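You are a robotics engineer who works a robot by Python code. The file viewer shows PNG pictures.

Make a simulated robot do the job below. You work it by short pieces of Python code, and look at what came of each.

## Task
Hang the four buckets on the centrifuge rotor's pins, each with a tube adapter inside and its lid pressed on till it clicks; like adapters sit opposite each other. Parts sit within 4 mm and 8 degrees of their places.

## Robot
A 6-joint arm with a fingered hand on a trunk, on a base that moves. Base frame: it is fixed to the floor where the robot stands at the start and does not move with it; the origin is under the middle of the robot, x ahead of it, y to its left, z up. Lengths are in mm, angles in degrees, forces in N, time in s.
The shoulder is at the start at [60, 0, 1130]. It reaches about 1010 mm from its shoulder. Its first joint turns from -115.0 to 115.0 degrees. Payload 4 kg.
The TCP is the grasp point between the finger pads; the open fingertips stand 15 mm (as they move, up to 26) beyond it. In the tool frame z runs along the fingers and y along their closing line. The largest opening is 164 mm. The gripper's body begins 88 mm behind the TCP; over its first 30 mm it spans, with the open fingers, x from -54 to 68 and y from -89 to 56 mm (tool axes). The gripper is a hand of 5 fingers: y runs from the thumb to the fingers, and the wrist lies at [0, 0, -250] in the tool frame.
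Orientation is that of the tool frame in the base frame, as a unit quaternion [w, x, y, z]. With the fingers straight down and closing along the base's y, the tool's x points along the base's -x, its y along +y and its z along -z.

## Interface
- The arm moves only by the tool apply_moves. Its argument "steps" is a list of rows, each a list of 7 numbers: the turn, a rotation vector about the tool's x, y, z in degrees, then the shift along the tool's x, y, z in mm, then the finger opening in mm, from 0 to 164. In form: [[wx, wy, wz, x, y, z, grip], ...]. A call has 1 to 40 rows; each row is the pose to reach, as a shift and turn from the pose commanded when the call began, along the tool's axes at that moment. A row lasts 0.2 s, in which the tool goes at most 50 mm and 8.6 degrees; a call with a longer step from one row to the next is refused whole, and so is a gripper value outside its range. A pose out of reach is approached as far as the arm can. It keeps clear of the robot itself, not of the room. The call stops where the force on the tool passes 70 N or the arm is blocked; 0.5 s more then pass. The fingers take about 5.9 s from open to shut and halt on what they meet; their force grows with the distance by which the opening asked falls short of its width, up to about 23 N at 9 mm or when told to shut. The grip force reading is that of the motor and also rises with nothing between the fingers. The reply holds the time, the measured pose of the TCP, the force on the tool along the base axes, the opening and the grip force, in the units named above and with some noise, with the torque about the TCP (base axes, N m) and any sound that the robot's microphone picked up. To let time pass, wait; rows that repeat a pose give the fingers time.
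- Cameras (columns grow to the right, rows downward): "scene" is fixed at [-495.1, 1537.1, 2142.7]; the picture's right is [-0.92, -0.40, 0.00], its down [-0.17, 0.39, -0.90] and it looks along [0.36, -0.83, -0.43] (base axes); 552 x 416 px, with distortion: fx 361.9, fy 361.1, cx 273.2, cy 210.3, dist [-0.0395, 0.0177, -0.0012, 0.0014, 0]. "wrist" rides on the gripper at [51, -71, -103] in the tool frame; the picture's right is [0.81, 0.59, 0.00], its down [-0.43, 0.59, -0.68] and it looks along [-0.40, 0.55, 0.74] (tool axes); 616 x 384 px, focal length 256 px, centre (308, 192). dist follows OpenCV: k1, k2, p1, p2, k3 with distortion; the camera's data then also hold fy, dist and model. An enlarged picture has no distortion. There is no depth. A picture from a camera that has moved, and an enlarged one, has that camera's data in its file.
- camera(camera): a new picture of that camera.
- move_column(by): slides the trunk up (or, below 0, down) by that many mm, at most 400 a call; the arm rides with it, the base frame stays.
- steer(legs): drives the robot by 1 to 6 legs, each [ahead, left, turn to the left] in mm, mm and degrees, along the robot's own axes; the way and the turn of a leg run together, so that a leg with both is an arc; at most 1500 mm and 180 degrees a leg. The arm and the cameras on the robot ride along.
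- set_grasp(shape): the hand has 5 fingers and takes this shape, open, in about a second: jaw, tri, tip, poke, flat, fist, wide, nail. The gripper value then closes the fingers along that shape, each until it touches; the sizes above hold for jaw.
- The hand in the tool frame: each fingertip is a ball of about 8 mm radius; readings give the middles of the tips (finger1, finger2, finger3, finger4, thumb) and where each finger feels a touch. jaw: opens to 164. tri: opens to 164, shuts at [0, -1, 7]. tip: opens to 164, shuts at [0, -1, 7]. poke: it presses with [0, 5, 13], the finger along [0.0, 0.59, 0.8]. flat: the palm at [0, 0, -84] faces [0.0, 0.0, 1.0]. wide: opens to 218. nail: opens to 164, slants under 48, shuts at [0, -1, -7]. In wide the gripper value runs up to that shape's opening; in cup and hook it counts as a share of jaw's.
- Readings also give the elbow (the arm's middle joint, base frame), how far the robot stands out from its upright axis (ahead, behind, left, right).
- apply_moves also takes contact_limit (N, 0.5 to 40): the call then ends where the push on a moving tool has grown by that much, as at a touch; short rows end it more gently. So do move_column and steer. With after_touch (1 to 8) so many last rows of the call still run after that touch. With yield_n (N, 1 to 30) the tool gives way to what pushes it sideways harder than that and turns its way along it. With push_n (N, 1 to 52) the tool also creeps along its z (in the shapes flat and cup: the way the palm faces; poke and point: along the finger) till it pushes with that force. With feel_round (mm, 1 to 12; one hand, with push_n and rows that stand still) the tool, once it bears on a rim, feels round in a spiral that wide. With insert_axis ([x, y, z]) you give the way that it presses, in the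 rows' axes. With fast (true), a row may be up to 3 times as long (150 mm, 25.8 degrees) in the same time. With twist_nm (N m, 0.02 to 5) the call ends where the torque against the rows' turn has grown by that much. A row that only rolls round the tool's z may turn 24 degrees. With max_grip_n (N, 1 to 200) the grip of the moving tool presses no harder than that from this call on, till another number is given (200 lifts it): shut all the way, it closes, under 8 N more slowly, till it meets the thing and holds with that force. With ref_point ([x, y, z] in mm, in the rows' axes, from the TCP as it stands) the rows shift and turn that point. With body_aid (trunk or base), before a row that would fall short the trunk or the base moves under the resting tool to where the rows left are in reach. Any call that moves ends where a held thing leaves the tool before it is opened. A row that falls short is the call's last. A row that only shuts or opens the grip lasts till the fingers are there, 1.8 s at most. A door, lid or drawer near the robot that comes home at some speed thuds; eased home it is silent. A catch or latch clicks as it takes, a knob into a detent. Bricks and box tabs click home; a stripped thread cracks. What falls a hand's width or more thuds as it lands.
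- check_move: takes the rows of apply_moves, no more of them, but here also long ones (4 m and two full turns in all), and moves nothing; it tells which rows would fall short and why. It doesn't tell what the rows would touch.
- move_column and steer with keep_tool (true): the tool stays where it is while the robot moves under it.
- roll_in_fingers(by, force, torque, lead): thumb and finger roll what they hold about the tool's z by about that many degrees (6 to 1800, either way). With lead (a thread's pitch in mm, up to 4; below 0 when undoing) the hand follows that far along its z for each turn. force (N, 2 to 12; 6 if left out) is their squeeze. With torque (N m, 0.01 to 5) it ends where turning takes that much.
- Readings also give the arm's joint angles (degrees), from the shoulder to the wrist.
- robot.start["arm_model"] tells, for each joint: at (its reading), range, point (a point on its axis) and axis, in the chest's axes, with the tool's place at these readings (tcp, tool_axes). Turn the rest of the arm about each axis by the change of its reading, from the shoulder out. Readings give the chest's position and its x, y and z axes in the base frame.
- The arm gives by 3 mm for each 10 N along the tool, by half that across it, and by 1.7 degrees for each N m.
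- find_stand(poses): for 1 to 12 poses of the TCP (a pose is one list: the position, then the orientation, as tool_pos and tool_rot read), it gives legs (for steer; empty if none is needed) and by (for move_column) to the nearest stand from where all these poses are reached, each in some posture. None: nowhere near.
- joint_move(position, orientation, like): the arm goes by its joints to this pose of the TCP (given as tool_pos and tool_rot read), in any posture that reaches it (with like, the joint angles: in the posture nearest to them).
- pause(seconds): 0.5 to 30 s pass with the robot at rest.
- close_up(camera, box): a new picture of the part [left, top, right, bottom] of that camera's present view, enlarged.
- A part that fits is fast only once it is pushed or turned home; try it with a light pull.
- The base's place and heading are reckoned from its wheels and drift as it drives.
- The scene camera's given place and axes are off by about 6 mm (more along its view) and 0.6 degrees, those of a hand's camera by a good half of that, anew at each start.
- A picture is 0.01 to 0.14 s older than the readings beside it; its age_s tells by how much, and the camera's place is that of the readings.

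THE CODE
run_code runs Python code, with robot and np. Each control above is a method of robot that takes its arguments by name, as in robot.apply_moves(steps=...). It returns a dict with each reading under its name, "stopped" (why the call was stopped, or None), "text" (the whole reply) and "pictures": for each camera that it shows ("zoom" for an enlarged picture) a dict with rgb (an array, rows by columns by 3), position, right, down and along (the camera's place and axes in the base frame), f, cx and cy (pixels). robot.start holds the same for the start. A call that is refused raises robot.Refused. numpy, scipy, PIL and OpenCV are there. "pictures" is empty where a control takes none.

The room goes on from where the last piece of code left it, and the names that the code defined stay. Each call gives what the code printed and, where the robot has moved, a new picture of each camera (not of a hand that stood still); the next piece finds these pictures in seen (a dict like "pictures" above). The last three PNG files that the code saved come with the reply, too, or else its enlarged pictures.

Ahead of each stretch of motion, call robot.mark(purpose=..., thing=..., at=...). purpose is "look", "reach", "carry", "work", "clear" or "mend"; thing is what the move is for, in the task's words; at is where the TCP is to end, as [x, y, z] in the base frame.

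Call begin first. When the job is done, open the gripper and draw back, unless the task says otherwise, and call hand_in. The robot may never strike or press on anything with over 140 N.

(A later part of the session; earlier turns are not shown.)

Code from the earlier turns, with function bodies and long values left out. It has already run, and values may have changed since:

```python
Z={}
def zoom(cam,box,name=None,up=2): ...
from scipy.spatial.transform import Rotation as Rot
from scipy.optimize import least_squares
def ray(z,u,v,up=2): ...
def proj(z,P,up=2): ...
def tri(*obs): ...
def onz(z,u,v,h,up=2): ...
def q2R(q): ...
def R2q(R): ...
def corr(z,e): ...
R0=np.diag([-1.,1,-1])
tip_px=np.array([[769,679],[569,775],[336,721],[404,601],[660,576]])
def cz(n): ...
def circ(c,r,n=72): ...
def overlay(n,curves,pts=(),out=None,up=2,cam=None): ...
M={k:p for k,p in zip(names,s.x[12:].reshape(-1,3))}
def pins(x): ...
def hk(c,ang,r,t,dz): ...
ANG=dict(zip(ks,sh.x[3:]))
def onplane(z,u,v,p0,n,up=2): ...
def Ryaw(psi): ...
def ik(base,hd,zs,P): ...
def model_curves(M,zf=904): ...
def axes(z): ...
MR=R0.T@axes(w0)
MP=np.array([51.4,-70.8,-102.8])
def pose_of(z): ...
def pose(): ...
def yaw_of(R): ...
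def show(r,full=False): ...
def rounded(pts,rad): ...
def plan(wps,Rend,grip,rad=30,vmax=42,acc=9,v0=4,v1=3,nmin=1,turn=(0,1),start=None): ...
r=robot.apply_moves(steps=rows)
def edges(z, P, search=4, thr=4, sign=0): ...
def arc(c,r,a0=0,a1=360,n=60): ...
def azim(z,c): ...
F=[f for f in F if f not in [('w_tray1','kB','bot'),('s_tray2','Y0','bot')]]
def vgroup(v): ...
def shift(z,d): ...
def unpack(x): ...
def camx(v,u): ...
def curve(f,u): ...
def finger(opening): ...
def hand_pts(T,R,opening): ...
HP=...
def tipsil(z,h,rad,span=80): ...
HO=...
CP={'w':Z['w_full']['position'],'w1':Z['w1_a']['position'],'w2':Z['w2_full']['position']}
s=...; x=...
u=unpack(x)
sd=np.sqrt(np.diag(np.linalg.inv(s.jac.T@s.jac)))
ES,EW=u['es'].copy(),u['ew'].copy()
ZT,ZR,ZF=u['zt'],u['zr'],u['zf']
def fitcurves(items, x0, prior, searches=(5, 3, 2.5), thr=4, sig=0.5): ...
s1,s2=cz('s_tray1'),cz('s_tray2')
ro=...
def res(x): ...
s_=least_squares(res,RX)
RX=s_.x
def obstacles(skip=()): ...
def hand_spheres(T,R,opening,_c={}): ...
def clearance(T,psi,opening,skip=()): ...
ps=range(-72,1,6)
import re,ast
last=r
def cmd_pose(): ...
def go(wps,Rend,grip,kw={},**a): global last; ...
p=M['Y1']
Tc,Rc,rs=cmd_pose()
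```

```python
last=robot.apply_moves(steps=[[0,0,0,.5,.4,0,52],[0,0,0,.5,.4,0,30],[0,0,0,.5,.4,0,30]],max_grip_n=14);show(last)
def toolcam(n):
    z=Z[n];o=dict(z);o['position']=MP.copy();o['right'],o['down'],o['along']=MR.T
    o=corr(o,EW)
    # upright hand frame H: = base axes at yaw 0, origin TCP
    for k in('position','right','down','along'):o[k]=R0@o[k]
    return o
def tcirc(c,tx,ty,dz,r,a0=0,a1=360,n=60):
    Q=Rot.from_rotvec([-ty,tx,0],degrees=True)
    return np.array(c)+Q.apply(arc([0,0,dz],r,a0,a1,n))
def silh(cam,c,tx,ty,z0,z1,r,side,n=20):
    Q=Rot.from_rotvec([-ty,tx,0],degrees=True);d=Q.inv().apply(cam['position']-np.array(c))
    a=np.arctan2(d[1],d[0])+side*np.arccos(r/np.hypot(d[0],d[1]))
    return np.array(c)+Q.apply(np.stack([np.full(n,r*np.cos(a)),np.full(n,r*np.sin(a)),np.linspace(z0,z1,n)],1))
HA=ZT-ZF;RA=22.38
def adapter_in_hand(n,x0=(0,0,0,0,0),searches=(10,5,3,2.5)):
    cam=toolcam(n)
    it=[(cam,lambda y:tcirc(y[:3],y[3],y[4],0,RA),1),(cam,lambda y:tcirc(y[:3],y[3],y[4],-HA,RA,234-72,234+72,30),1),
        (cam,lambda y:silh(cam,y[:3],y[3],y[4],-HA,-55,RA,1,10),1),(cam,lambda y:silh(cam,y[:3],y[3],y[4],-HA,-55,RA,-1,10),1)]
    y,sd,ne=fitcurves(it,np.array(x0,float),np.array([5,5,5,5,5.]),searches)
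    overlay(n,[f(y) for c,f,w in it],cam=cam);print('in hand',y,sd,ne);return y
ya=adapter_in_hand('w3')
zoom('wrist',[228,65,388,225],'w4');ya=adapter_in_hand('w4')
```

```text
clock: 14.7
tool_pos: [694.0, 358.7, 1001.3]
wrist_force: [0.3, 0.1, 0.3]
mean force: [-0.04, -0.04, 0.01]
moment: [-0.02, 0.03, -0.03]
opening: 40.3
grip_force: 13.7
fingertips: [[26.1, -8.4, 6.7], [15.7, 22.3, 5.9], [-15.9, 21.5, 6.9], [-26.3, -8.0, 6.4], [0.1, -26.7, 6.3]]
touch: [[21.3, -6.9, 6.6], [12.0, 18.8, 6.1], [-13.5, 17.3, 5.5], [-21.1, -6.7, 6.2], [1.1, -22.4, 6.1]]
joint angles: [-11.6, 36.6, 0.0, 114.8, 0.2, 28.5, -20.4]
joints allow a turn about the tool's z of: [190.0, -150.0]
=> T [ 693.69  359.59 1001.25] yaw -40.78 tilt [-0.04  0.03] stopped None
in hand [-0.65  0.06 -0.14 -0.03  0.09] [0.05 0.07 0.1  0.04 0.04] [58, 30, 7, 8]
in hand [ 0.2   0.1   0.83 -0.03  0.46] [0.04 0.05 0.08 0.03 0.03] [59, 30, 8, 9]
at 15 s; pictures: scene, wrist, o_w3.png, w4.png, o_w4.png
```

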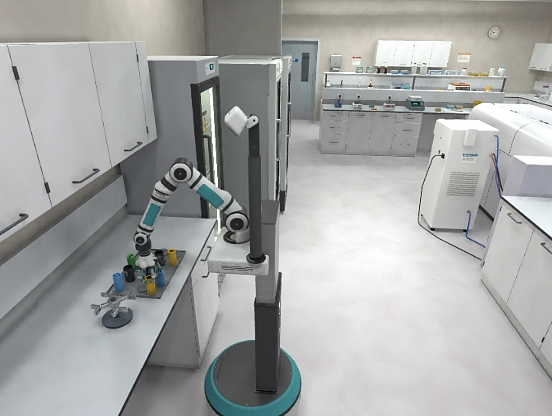

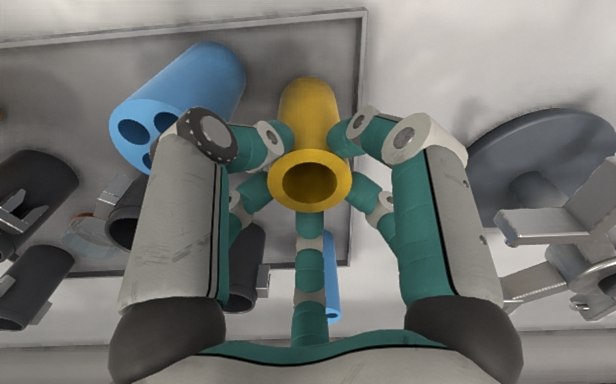

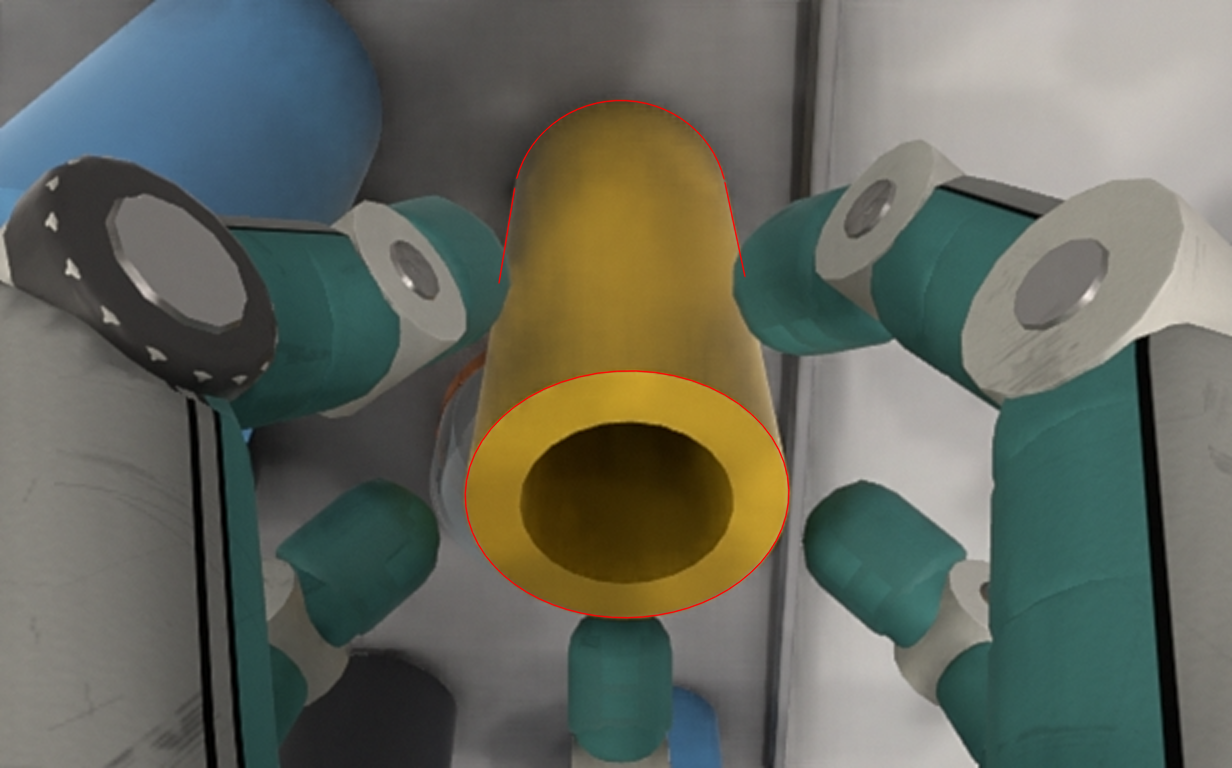

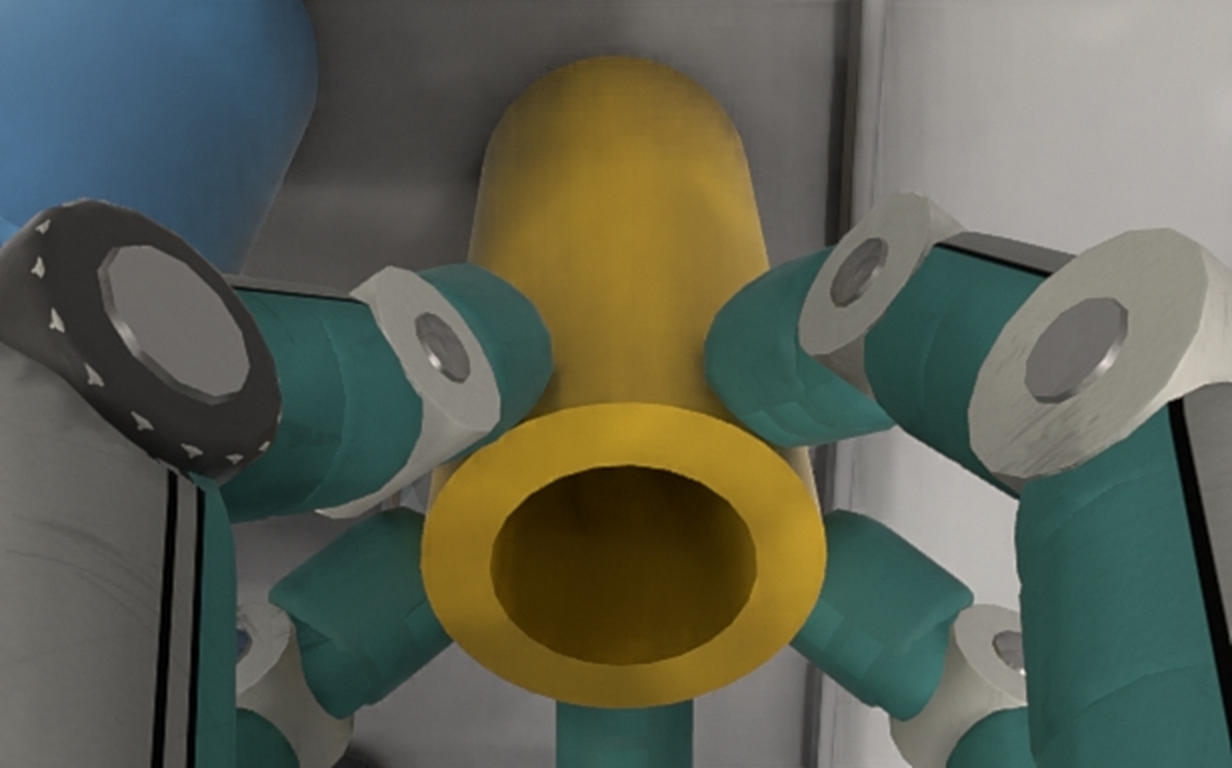

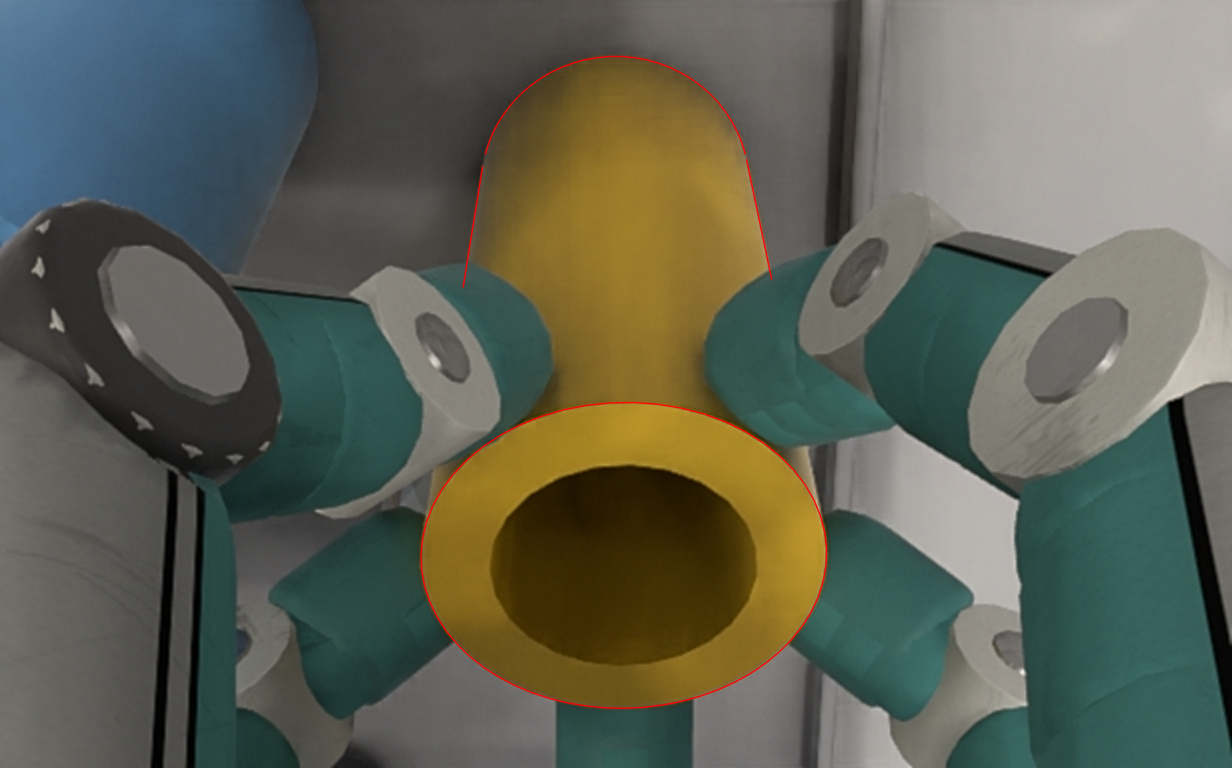

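```python
CUR=np.array([694.8,358.2,1001.9]);PSI=-41.
def mv(wps,psi,grip,kw={},**a):
    global last,CUR,PSI
    psi=PSI if psi is None else psi
    Tb=pose()[0]
    rows,W=plan(wps,psi,grip,start=(CUR,Ryaw(PSI)),**a)
    last=robot.apply_moves(steps=rows,**kw);print(len(rows),'rows');show(last)
    CUR=np.array(wps[-1],float) if not last['stopped'] else CUR+pose()[0]-Tb
    PSI=psi if not last['stopped'] else yaw_of(pose()[1]);print('CUR',CUR,PSI)
def Rz(a): return Rot.from_euler('z',a,degrees=True).as_matrix()
p=M['kA']
robot.mark(purpose='carry',thing='yellow tube adapter',at=[780,258,1008])
mv([[CUR[0],CUR[1],1122],[p[0],p[1],1122],[p[0],p[1],1094]],-14,30,rad=[30,24],turn=(.25,.9))
zoom('wrist',[228,55,388,225],'w5');ya=adapter_in_hand('w5',ya)
zoom('scene',[115,235,185,288],'s5')
```

```text
11 rows
clock: 17.6
tool_pos: [779.2, 258.5, 1093.6]
wrist_force: [-0.1, 0.1, -1.9]
moment: [0.0, 0.02, 0.03]
opening: 40.4
grip_force: 13.7
fingertips: [[26.1, -8.4, 6.7], [15.7, 22.3, 5.9], [-15.9, 21.5, 6.9], [-26.3, -8.0, 6.4], [0.1, -26.7, 6.3]]
touch: [[21.6, -8.1, 6.0], [12.9, 16.8, 6.4], [-13.8, 17.2, 6.3], [-21.3, -6.8, 6.0], [1.1, -21.8, 5.5]]
joint angles: [3.2, 29.6, 0.0, 108.0, 0.5, 42.0, -62.1]
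joints allow a turn about the tool's z of: [230.0, -110.0]
=> T [ 780.15  257.59 1093.48] yaw -13.98 tilt [0.21 0.34] stopped None
CUR [ 780.1   258.03 1094.  ] -14
in hand [ 0.08 -0.42  1.15 -0.05  0.16] [0.04 0.06 0.08 0.03 0.03] [56, 30, 8, 9]
at 18 s; pictures: scene, wrist, w5.png, o_w5.png, s5.png
```

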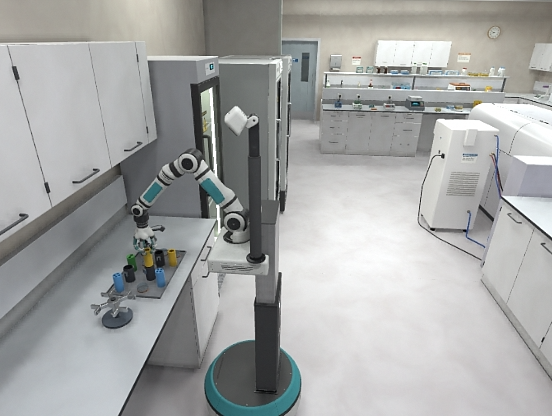

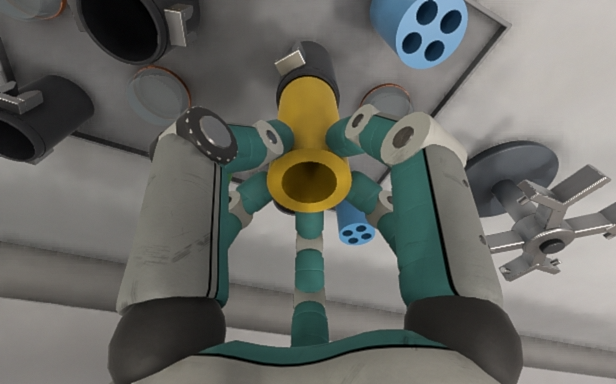

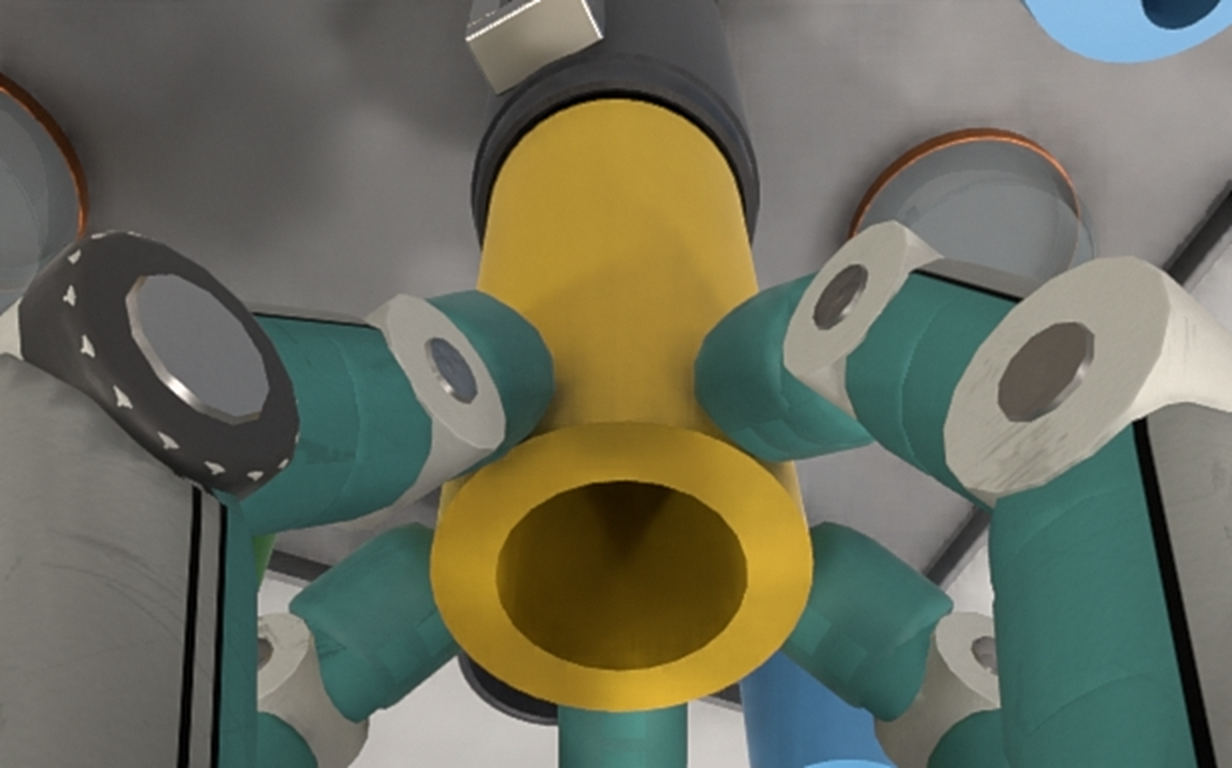

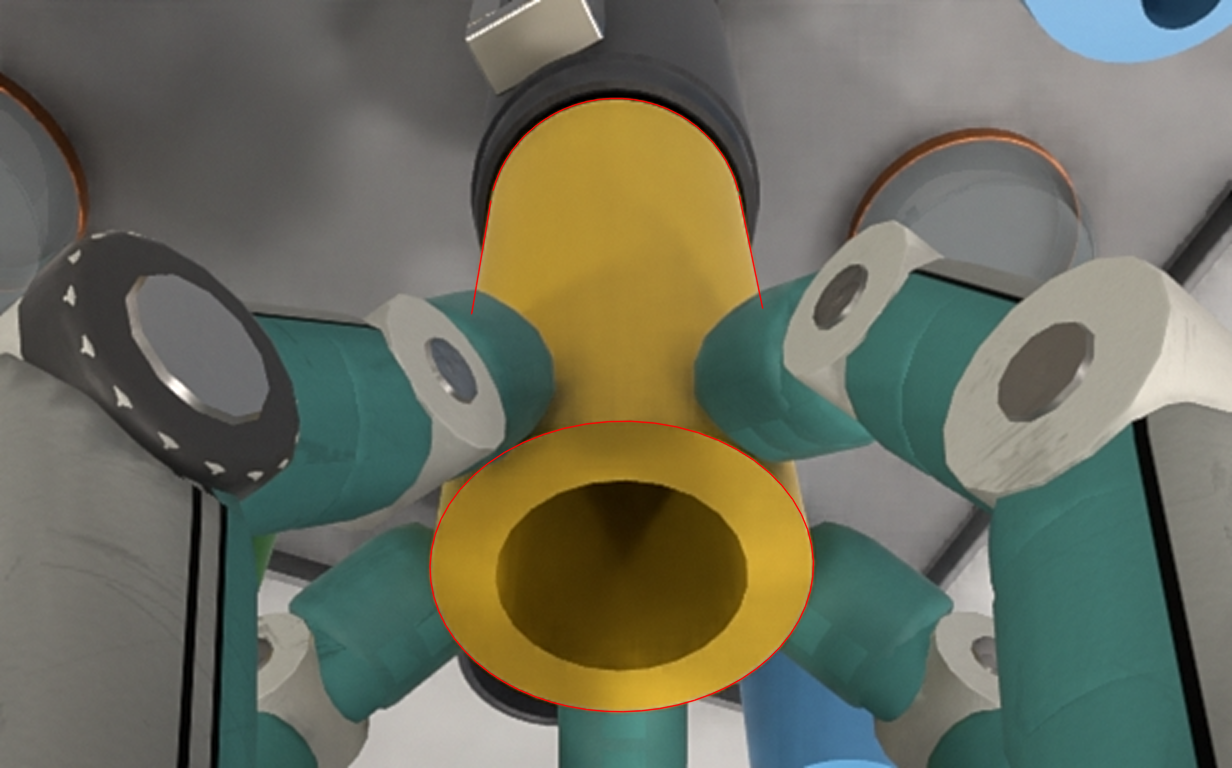

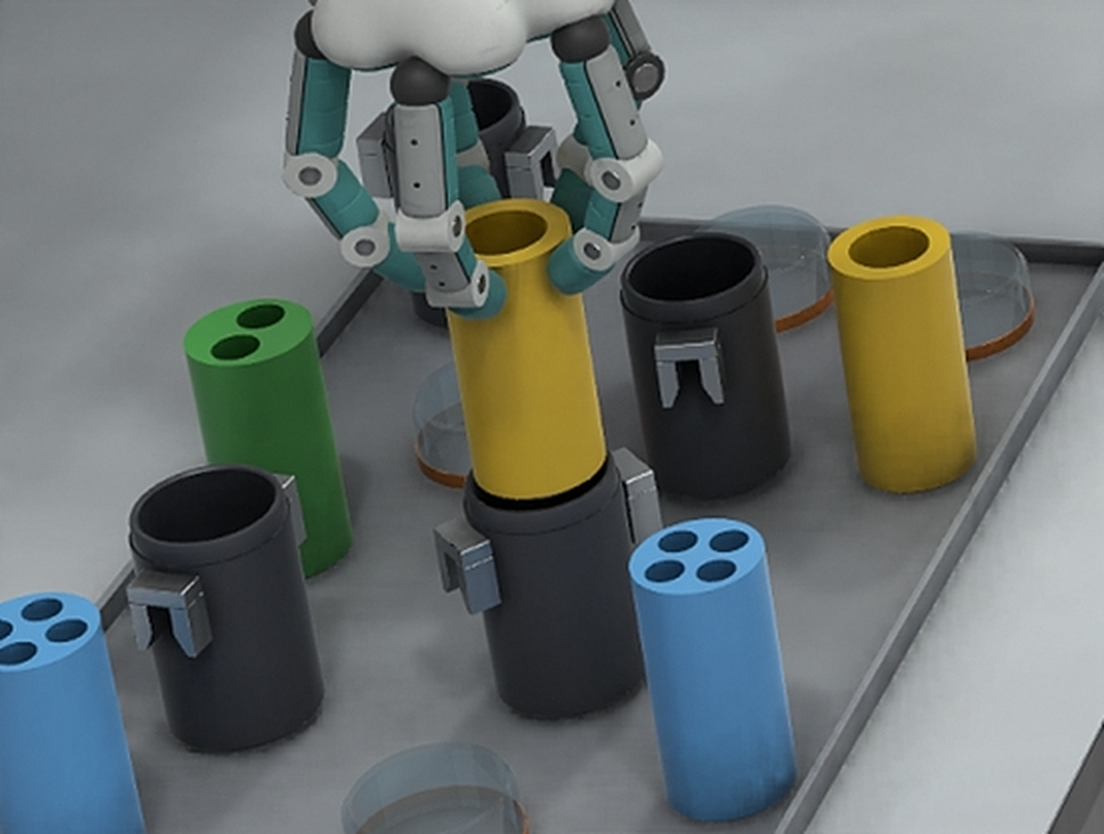

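```python
sc0=robot.start['pictures']['scene']
def sbox(P,w=60):
    c=corr(sc0,ES);d=np.array(P,float)-c['position'];xn,yn=d@c['right']/(d@c['along']),d@c['down']/(d@c['along'])
    r2=xn*xn+yn*yn;k=1-.0395*r2+.0177*r2*r2;u_,v_=xn*k*361.9+273.2,yn*k*361.1+210.3
    return [u_-w/2,v_-w*.375,u_+w/2,v_+w*.375]
RI=22.75
def align_adapter(k,tag):
    zoom('wrist',[257,45,360,109],'w'+tag);zoom('scene',sbox(M[k],50),'s'+tag)
    cw,cs=cz('w'+tag),cz('s'+tag);p=M[k];aw,as_=azim(cw,p),azim(cs,p)
    bw=lambda y:p+[y[3],y[4],0];bs=lambda y:p+[y[5],y[6],0]
    it=[]
    for c,b,az in((cw,bw,aw),(cs,bs,as_)):
        it+=[(c,lambda y,b=b,az=az:arc(b(y),RI,az-62,az+62,40),1),(c,lambda y,b=b,az=az:arc(b(y)+y[:3],RA,az-75,az+75,40),1)]
        for sd_ in(1,-1):
            it+=[(c,lambda y,b=b,c=c,sd_=sd_:silh(c,b(y)+y[:3],0,0,1,15,RA,sd_,8),1),(c,lambda y,b=b,c=c,sd_=sd_:silh(c,b(y),0,0,-60,-12,y[7],sd_,10),.7)]
    y,sd,ne=fitcurves(it,np.array([0,0,CUR[2]+1-HA-ZR,0,0,0,0,26.3]),np.array([3,3,3,3,3,3,3,.5]),(4,3,2.5,2))
    print('offset',y,'sd',sd,ne)
    for n,c in(('w'+tag,cw),('s'+tag,cs)): overlay(n,[f(y) for cc,f,w in it if cc is c],cam=c)
    return y
y=align_adapter('kA','6')
```

```text
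offset [-0.67  0.05  4.91  1.31 -0.42 -0.24 -0.23 27.22] sd [0.04 0.03 0.08 0.03 0.02 0.07 0.08 0.05] [33, 40, 8, 1, 8, 7, 40, 40, 8, 7, 8, 2]
at 18 s; pictures: s6.png, o_w6.png, o_s6.png
```

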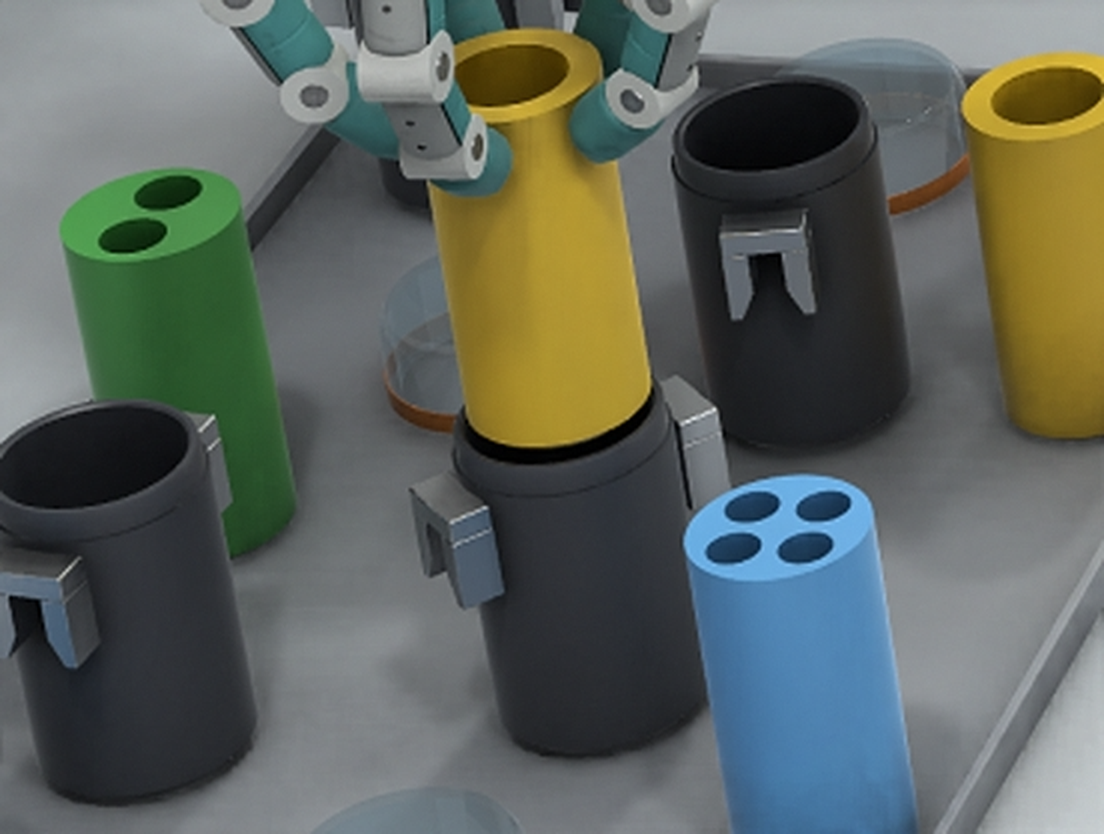

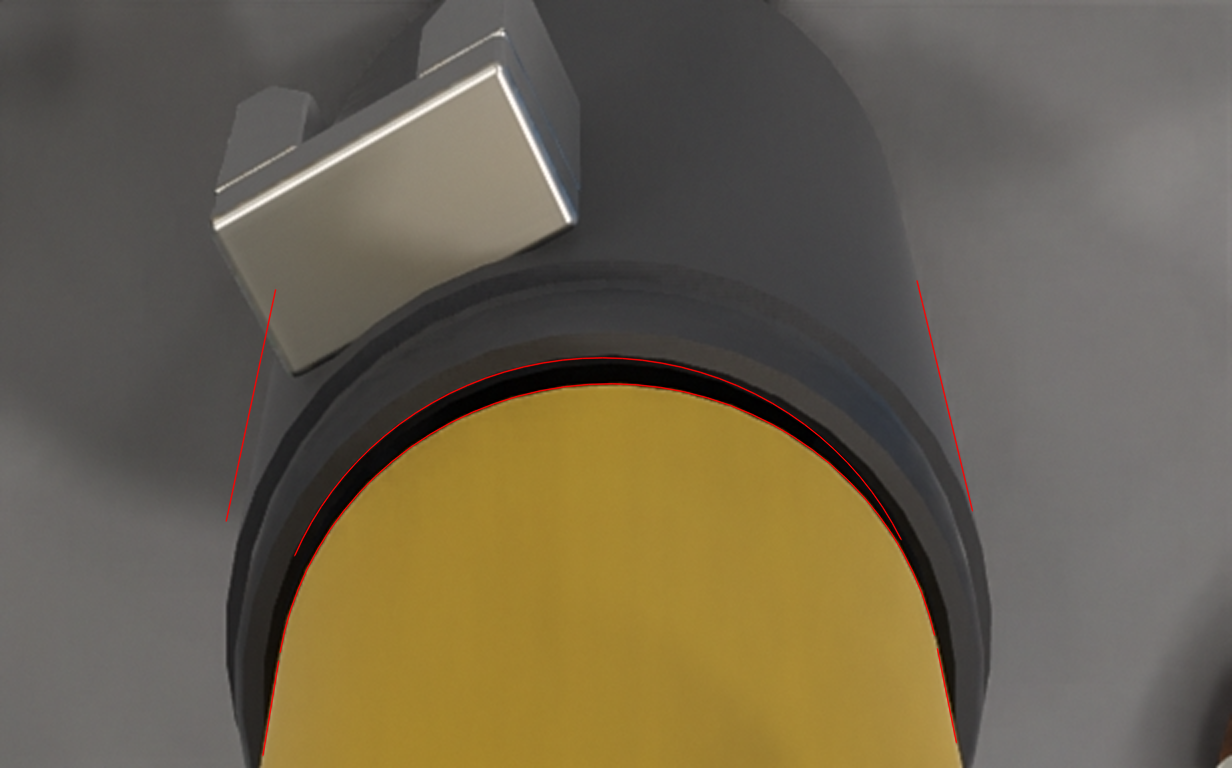

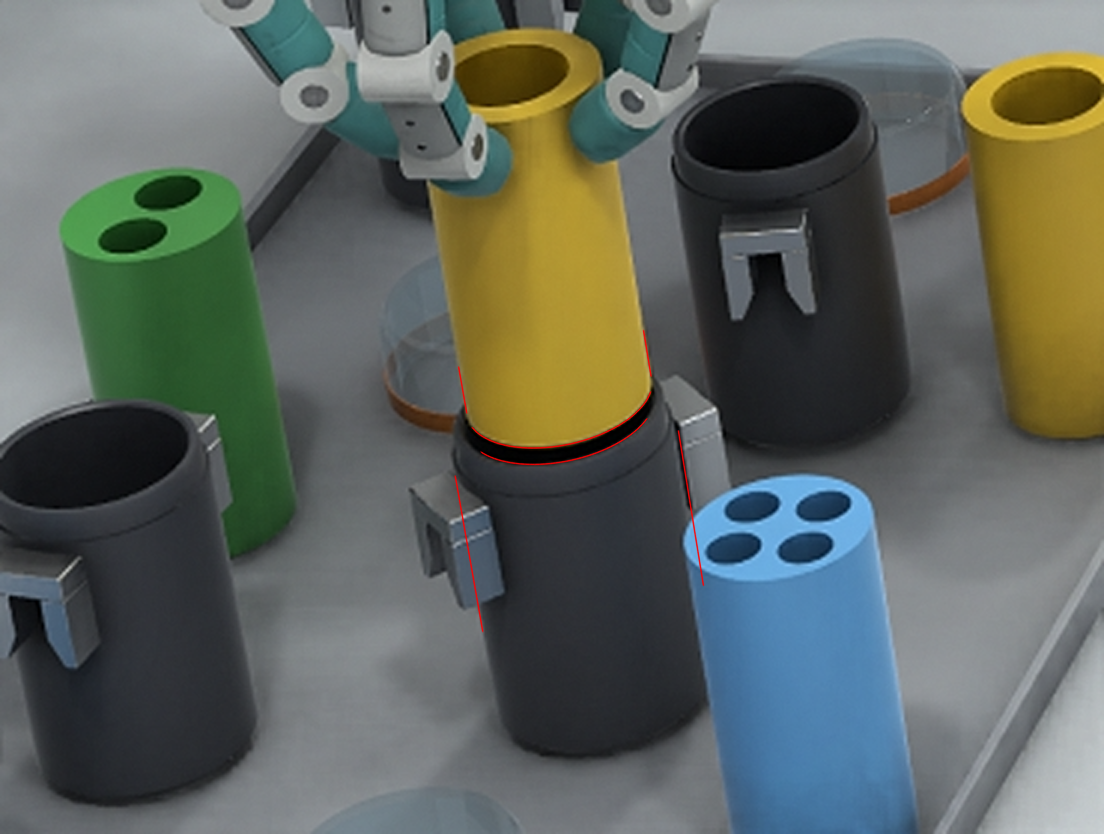

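```python
def align_adapter(k,tag,ri=23.1,dz=None):
    zoom('wrist',[257,55,360,119],'w'+tag);zoom('scene',sbox(M[k],50),'s'+tag)
    cw,cs=cz('w'+tag),cz('s'+tag);p=M[k];aw,as_=azim(cw,p),azim(cs,p)
    bw=lambda y:p+[y[3],y[4],0];bs=lambda y:p+[y[5],y[6],0]
    it=[]
    for c,b,az,sp,ir in((cw,bw,aw,100,7),(cs,bs,as_,75,8)):
        it+=[(c,lambda y,b=b,az=az,sp=sp,ir=ir:arc(b(y),y[ir],az-sp,az+sp,50),1),(c,lambda y,b=b,az=az:arc(b(y)+y[:3],RA,az-75,az+75,40),1)]
        for sd_ in(1,-1):
            it+=[(c,lambda y,b=b,c=c,sd_=sd_:silh(c,b(y)+y[:3],0,0,1,15,RA,sd_,8),1)]
    y0=np.array([0,0,CUR[2]+.2-HA-ZR,0.8,-.2,0,0,ri,ri-.2])
    y,sd,ne=fitcurves(it,y0,np.array([3,3,3,3,3,3,3,.3,.2]),(4,3,2.5,2))
    print('offset',y,'sd',sd,ne)
    for n,c in(('w'+tag,cw),('s'+tag,cs)): overlay(n,[f(y) for cc,f,w in it if cc is c],cam=c)
    return y
y=align_adapter('kA','6')
```

```text
offset [-0.77 -0.77  4.4   1.55  0.51  0.22  0.02 23.67 22.86] sd [0.04 0.04 0.12 0.03 0.03 0.11 0.14 0.03 0.12] [45, 40, 8, 8, 50, 40, 8, 8]
at 18 s; pictures: s6.png, o_w6.png, o_s6.png
```

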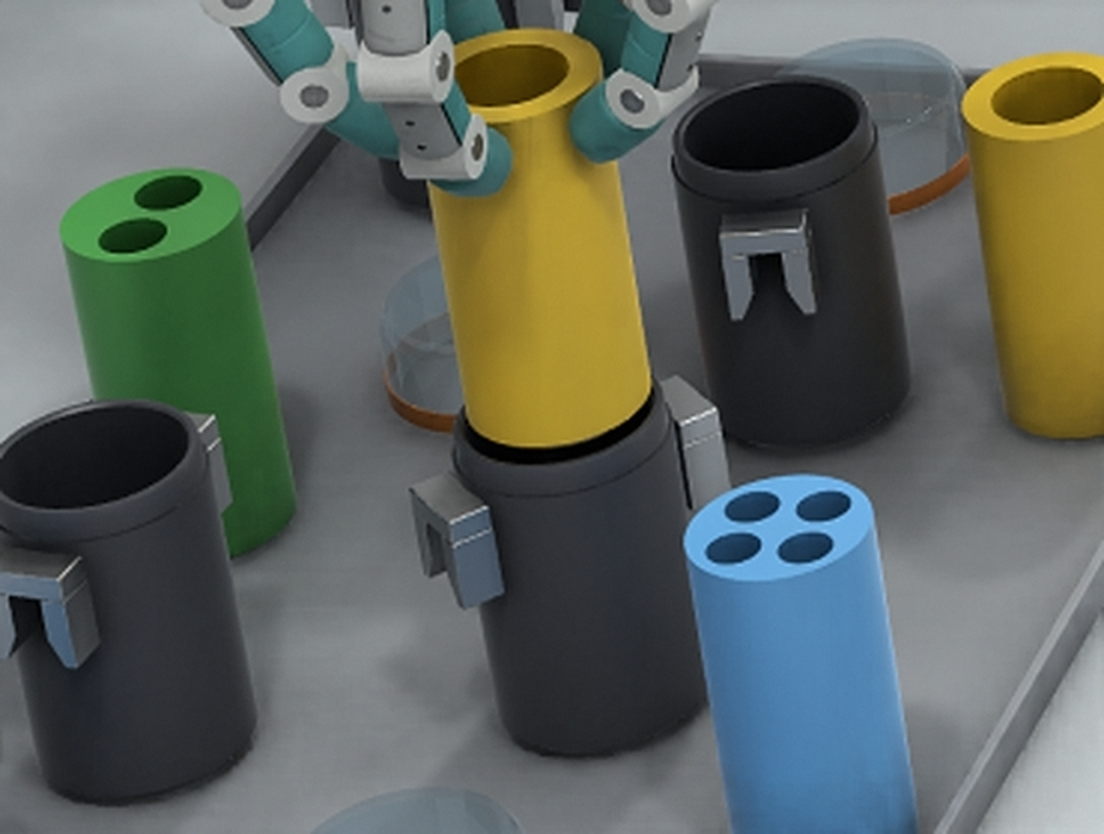

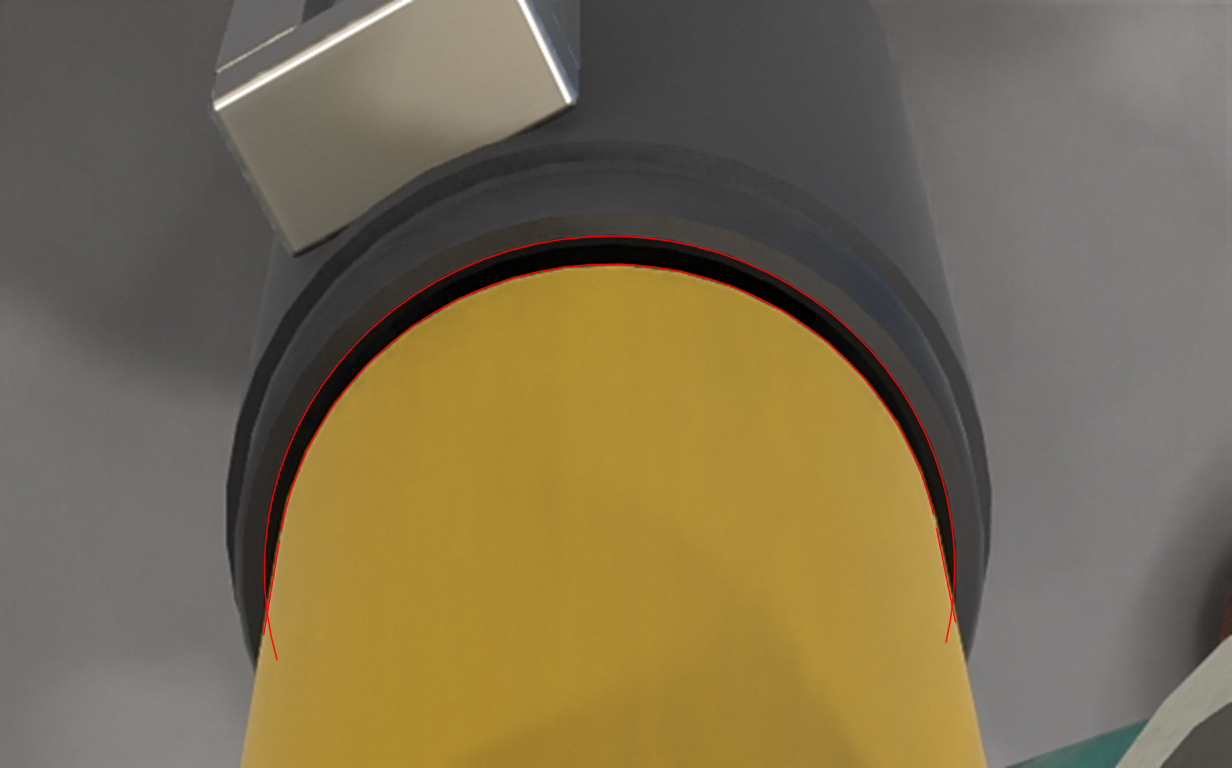

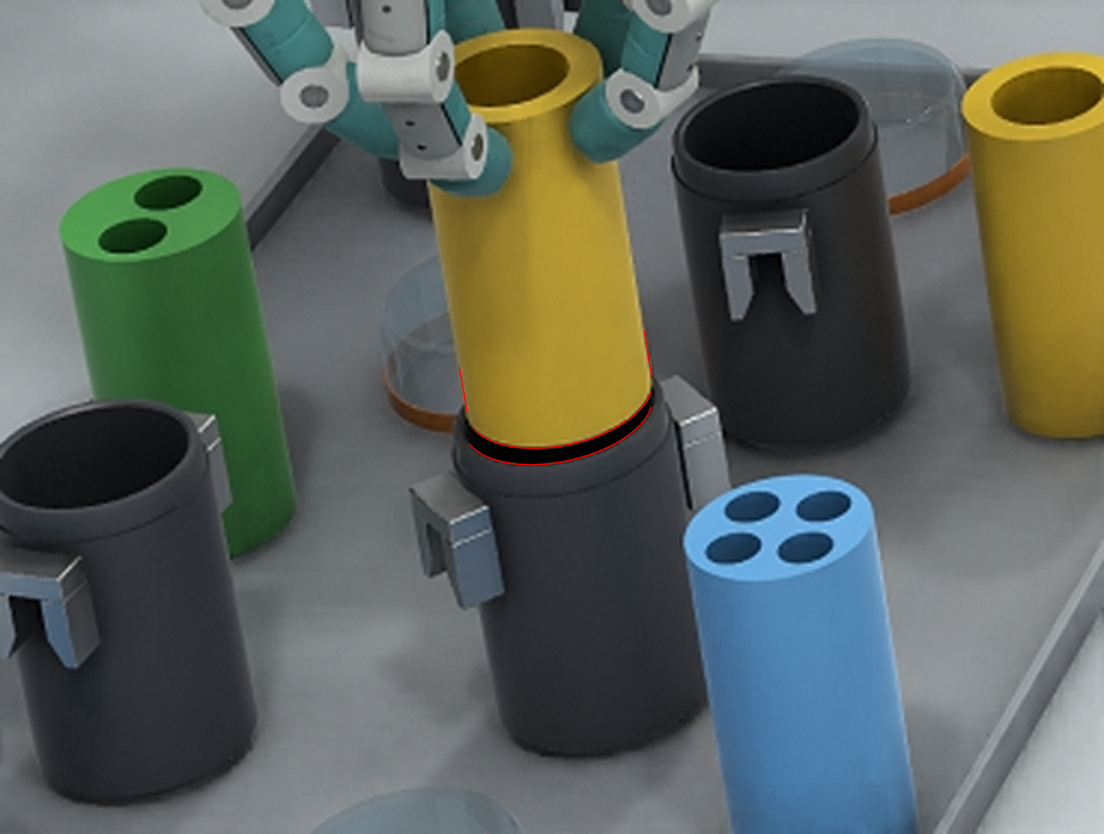

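```python
c=CUR+[.6,.55,0]
mv([[c[0],c[1],c[2]-1.5],[c[0],c[1],1005.5]],None,30,kw=dict(contact_limit=5),rad=1,vmax=5,acc=.8,v0=1.2,v1=1.2)
zoom('wrist',[208,65,408,235],'w7');zoom('scene',sbox(M['kA'],50),'s7')
```

```text
22 rows
clock: 22.6
tool_pos: [781.8, 260.5, 1008.8]
wrist_force: [-0.6, -0.7, 1.3]
moment: [-0.03, 0.02, 0.01]
opening: 40.4
grip_force: 14.5
fingertips: [[26.1, -8.4, 6.7], [15.9, 20.4, 6.1], [-15.9, 21.5, 6.9], [-26.0, -9.1, 6.2], [-0.2, -28.5, 5.7]]
touch: [[20.2, -7.9, 7.2], [13.0, 17.4, 6.1], [-13.8, 17.3, 5.9], [-20.8, -5.4, 6.1], [0.8, -22.9, 5.2]]
joint angles: [3.0, 39.8, 0.0, 106.6, 0.6, 33.2, -62.1]
joints allow a turn about the tool's z of: [230.0, -110.0]
stopped in row 22: the force on the tool changed by as much as was asked; the commanded pose now lies on the row's line, as far along as the tool got
=> T [ 781.5   260.44 1007.64] yaw -13.86 tilt [0.13 0.29] stopped stopped in row 22: the force on the tool changed by as much as was asked; the commanded pose now lies on the row's line, as far along as the tool got
CUR [ 781.45  260.88 1008.16] -13.860850867214548
at 23 s; pictures: scene, wrist, w7.png, s7.png
```

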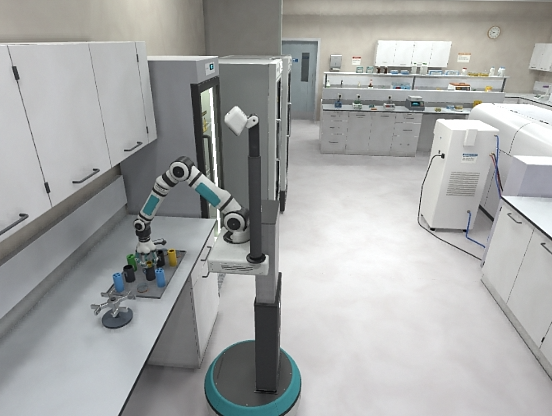

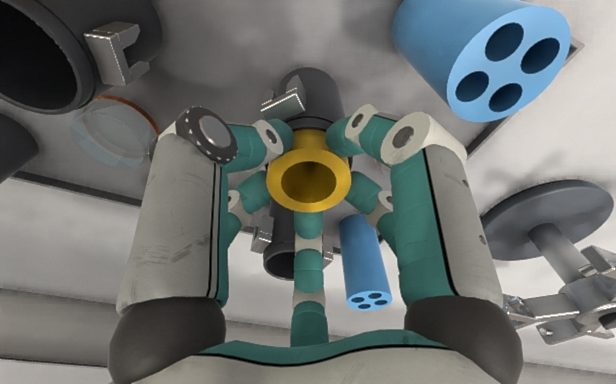

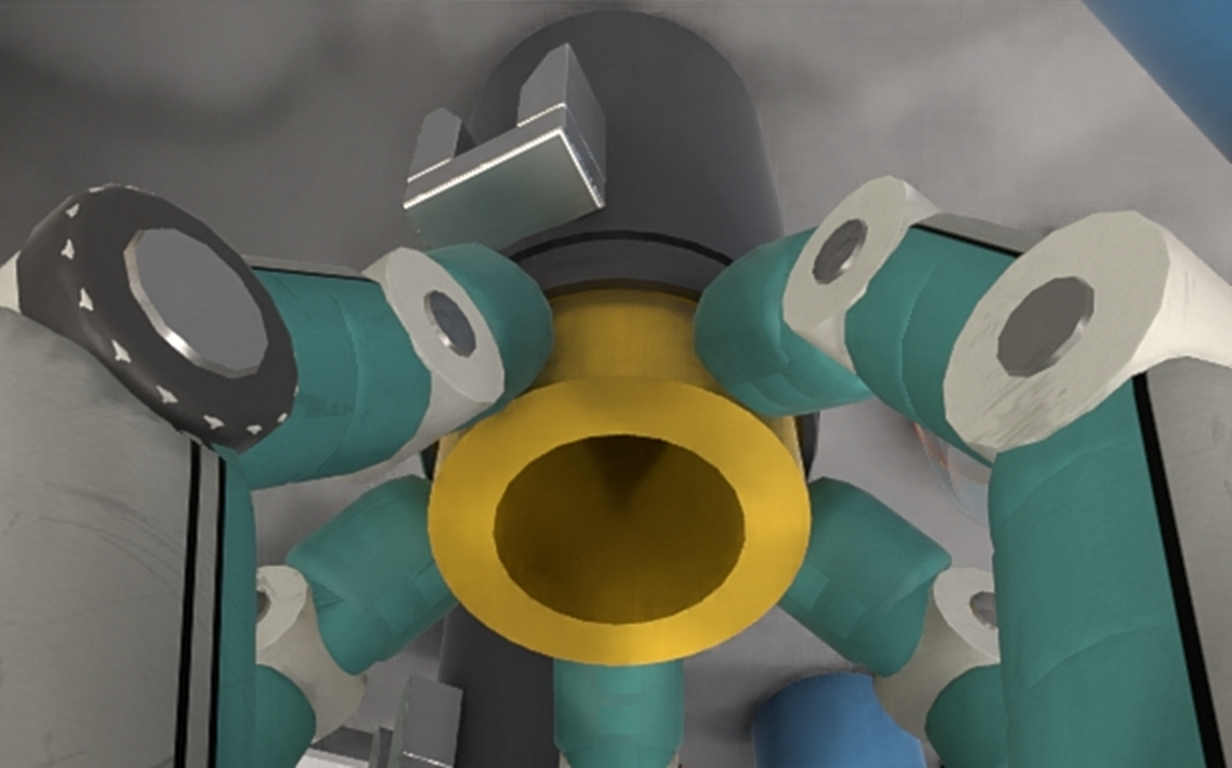

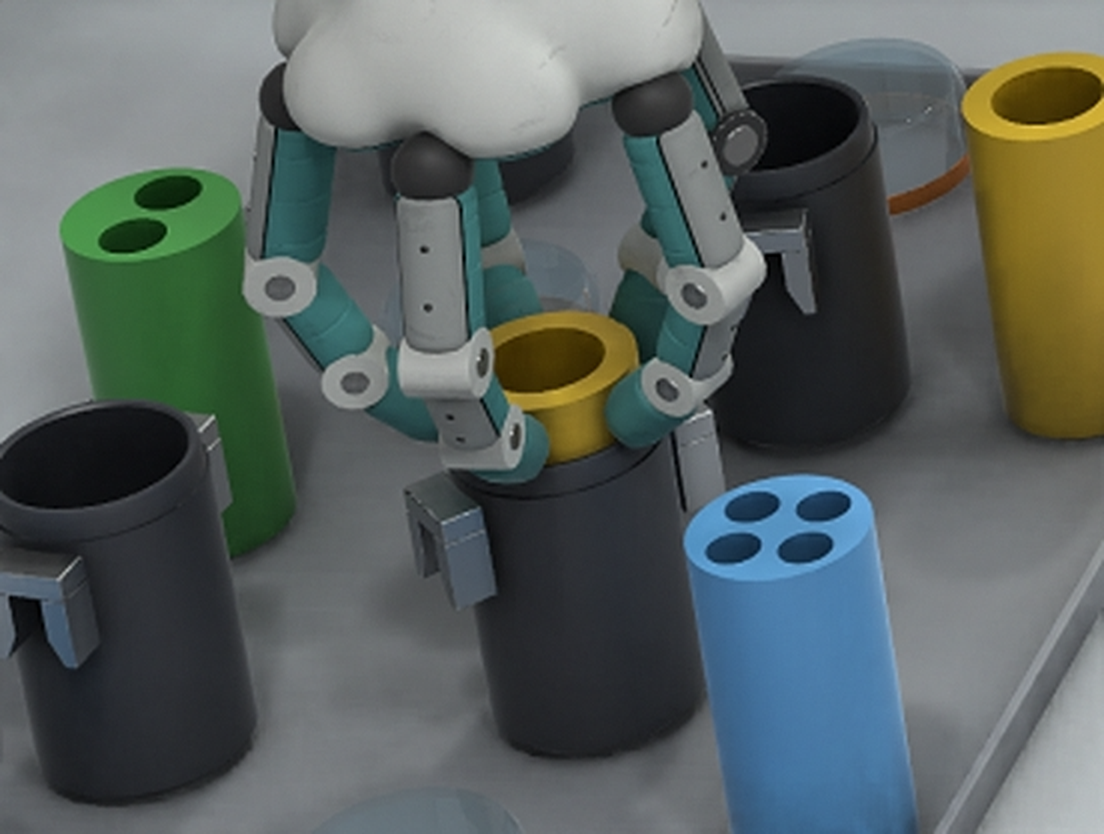

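```python
def cmd_pose(n=12):
    g=float(np.clip(last['opening'],0,164));m0=np.array([0,0,6.8]);rng=np.random.default_rng(0);A=[];B=[]
    for i in range(n):
        d=rng.uniform(-1,1,3);d=d/np.linalg.norm(d)*300
        t=robot.check_move(steps=[[0,0,0,*map(float,d),g]])['text']
        m=re.search(r'base frame\): (\[\[.*?\]\])',t)
        if m: A.append(m0+d);B.append(np.array(ast.literal_eval(m.group(1))).mean(0))
    A=np.array(A);B=np.array(B);Q,rs=Rot.align_vectors(B-B.mean(0),A-A.mean(0))
    Tc,Rc=B.mean(0)-Q.apply(A.mean(0)),Q.as_matrix()
    print('cmd',Tc,'yaw %.2f'%yaw_of(Rc),'tilt',np.degrees(Rc[:2,2]),len(A),'rms %.2f'%(rs/np.sqrt(len(A))))
    return Tc,Rc
Tc,Rc=cmd_pose()
ya=adapter_in_hand('w7',ya)
```

```text
cmd [ 781.03  260.28 1008.88] yaw -13.93 tilt [0.15 0.19] 12 rms 0.22
in hand [ 0.22 -0.66  1.16 -0.14  0.54] [0.05 0.08 0.11 0.11 0.09] [54, 3, 1, 1]
at 23 s; pictures: scene, wrist, o_w7.png
```

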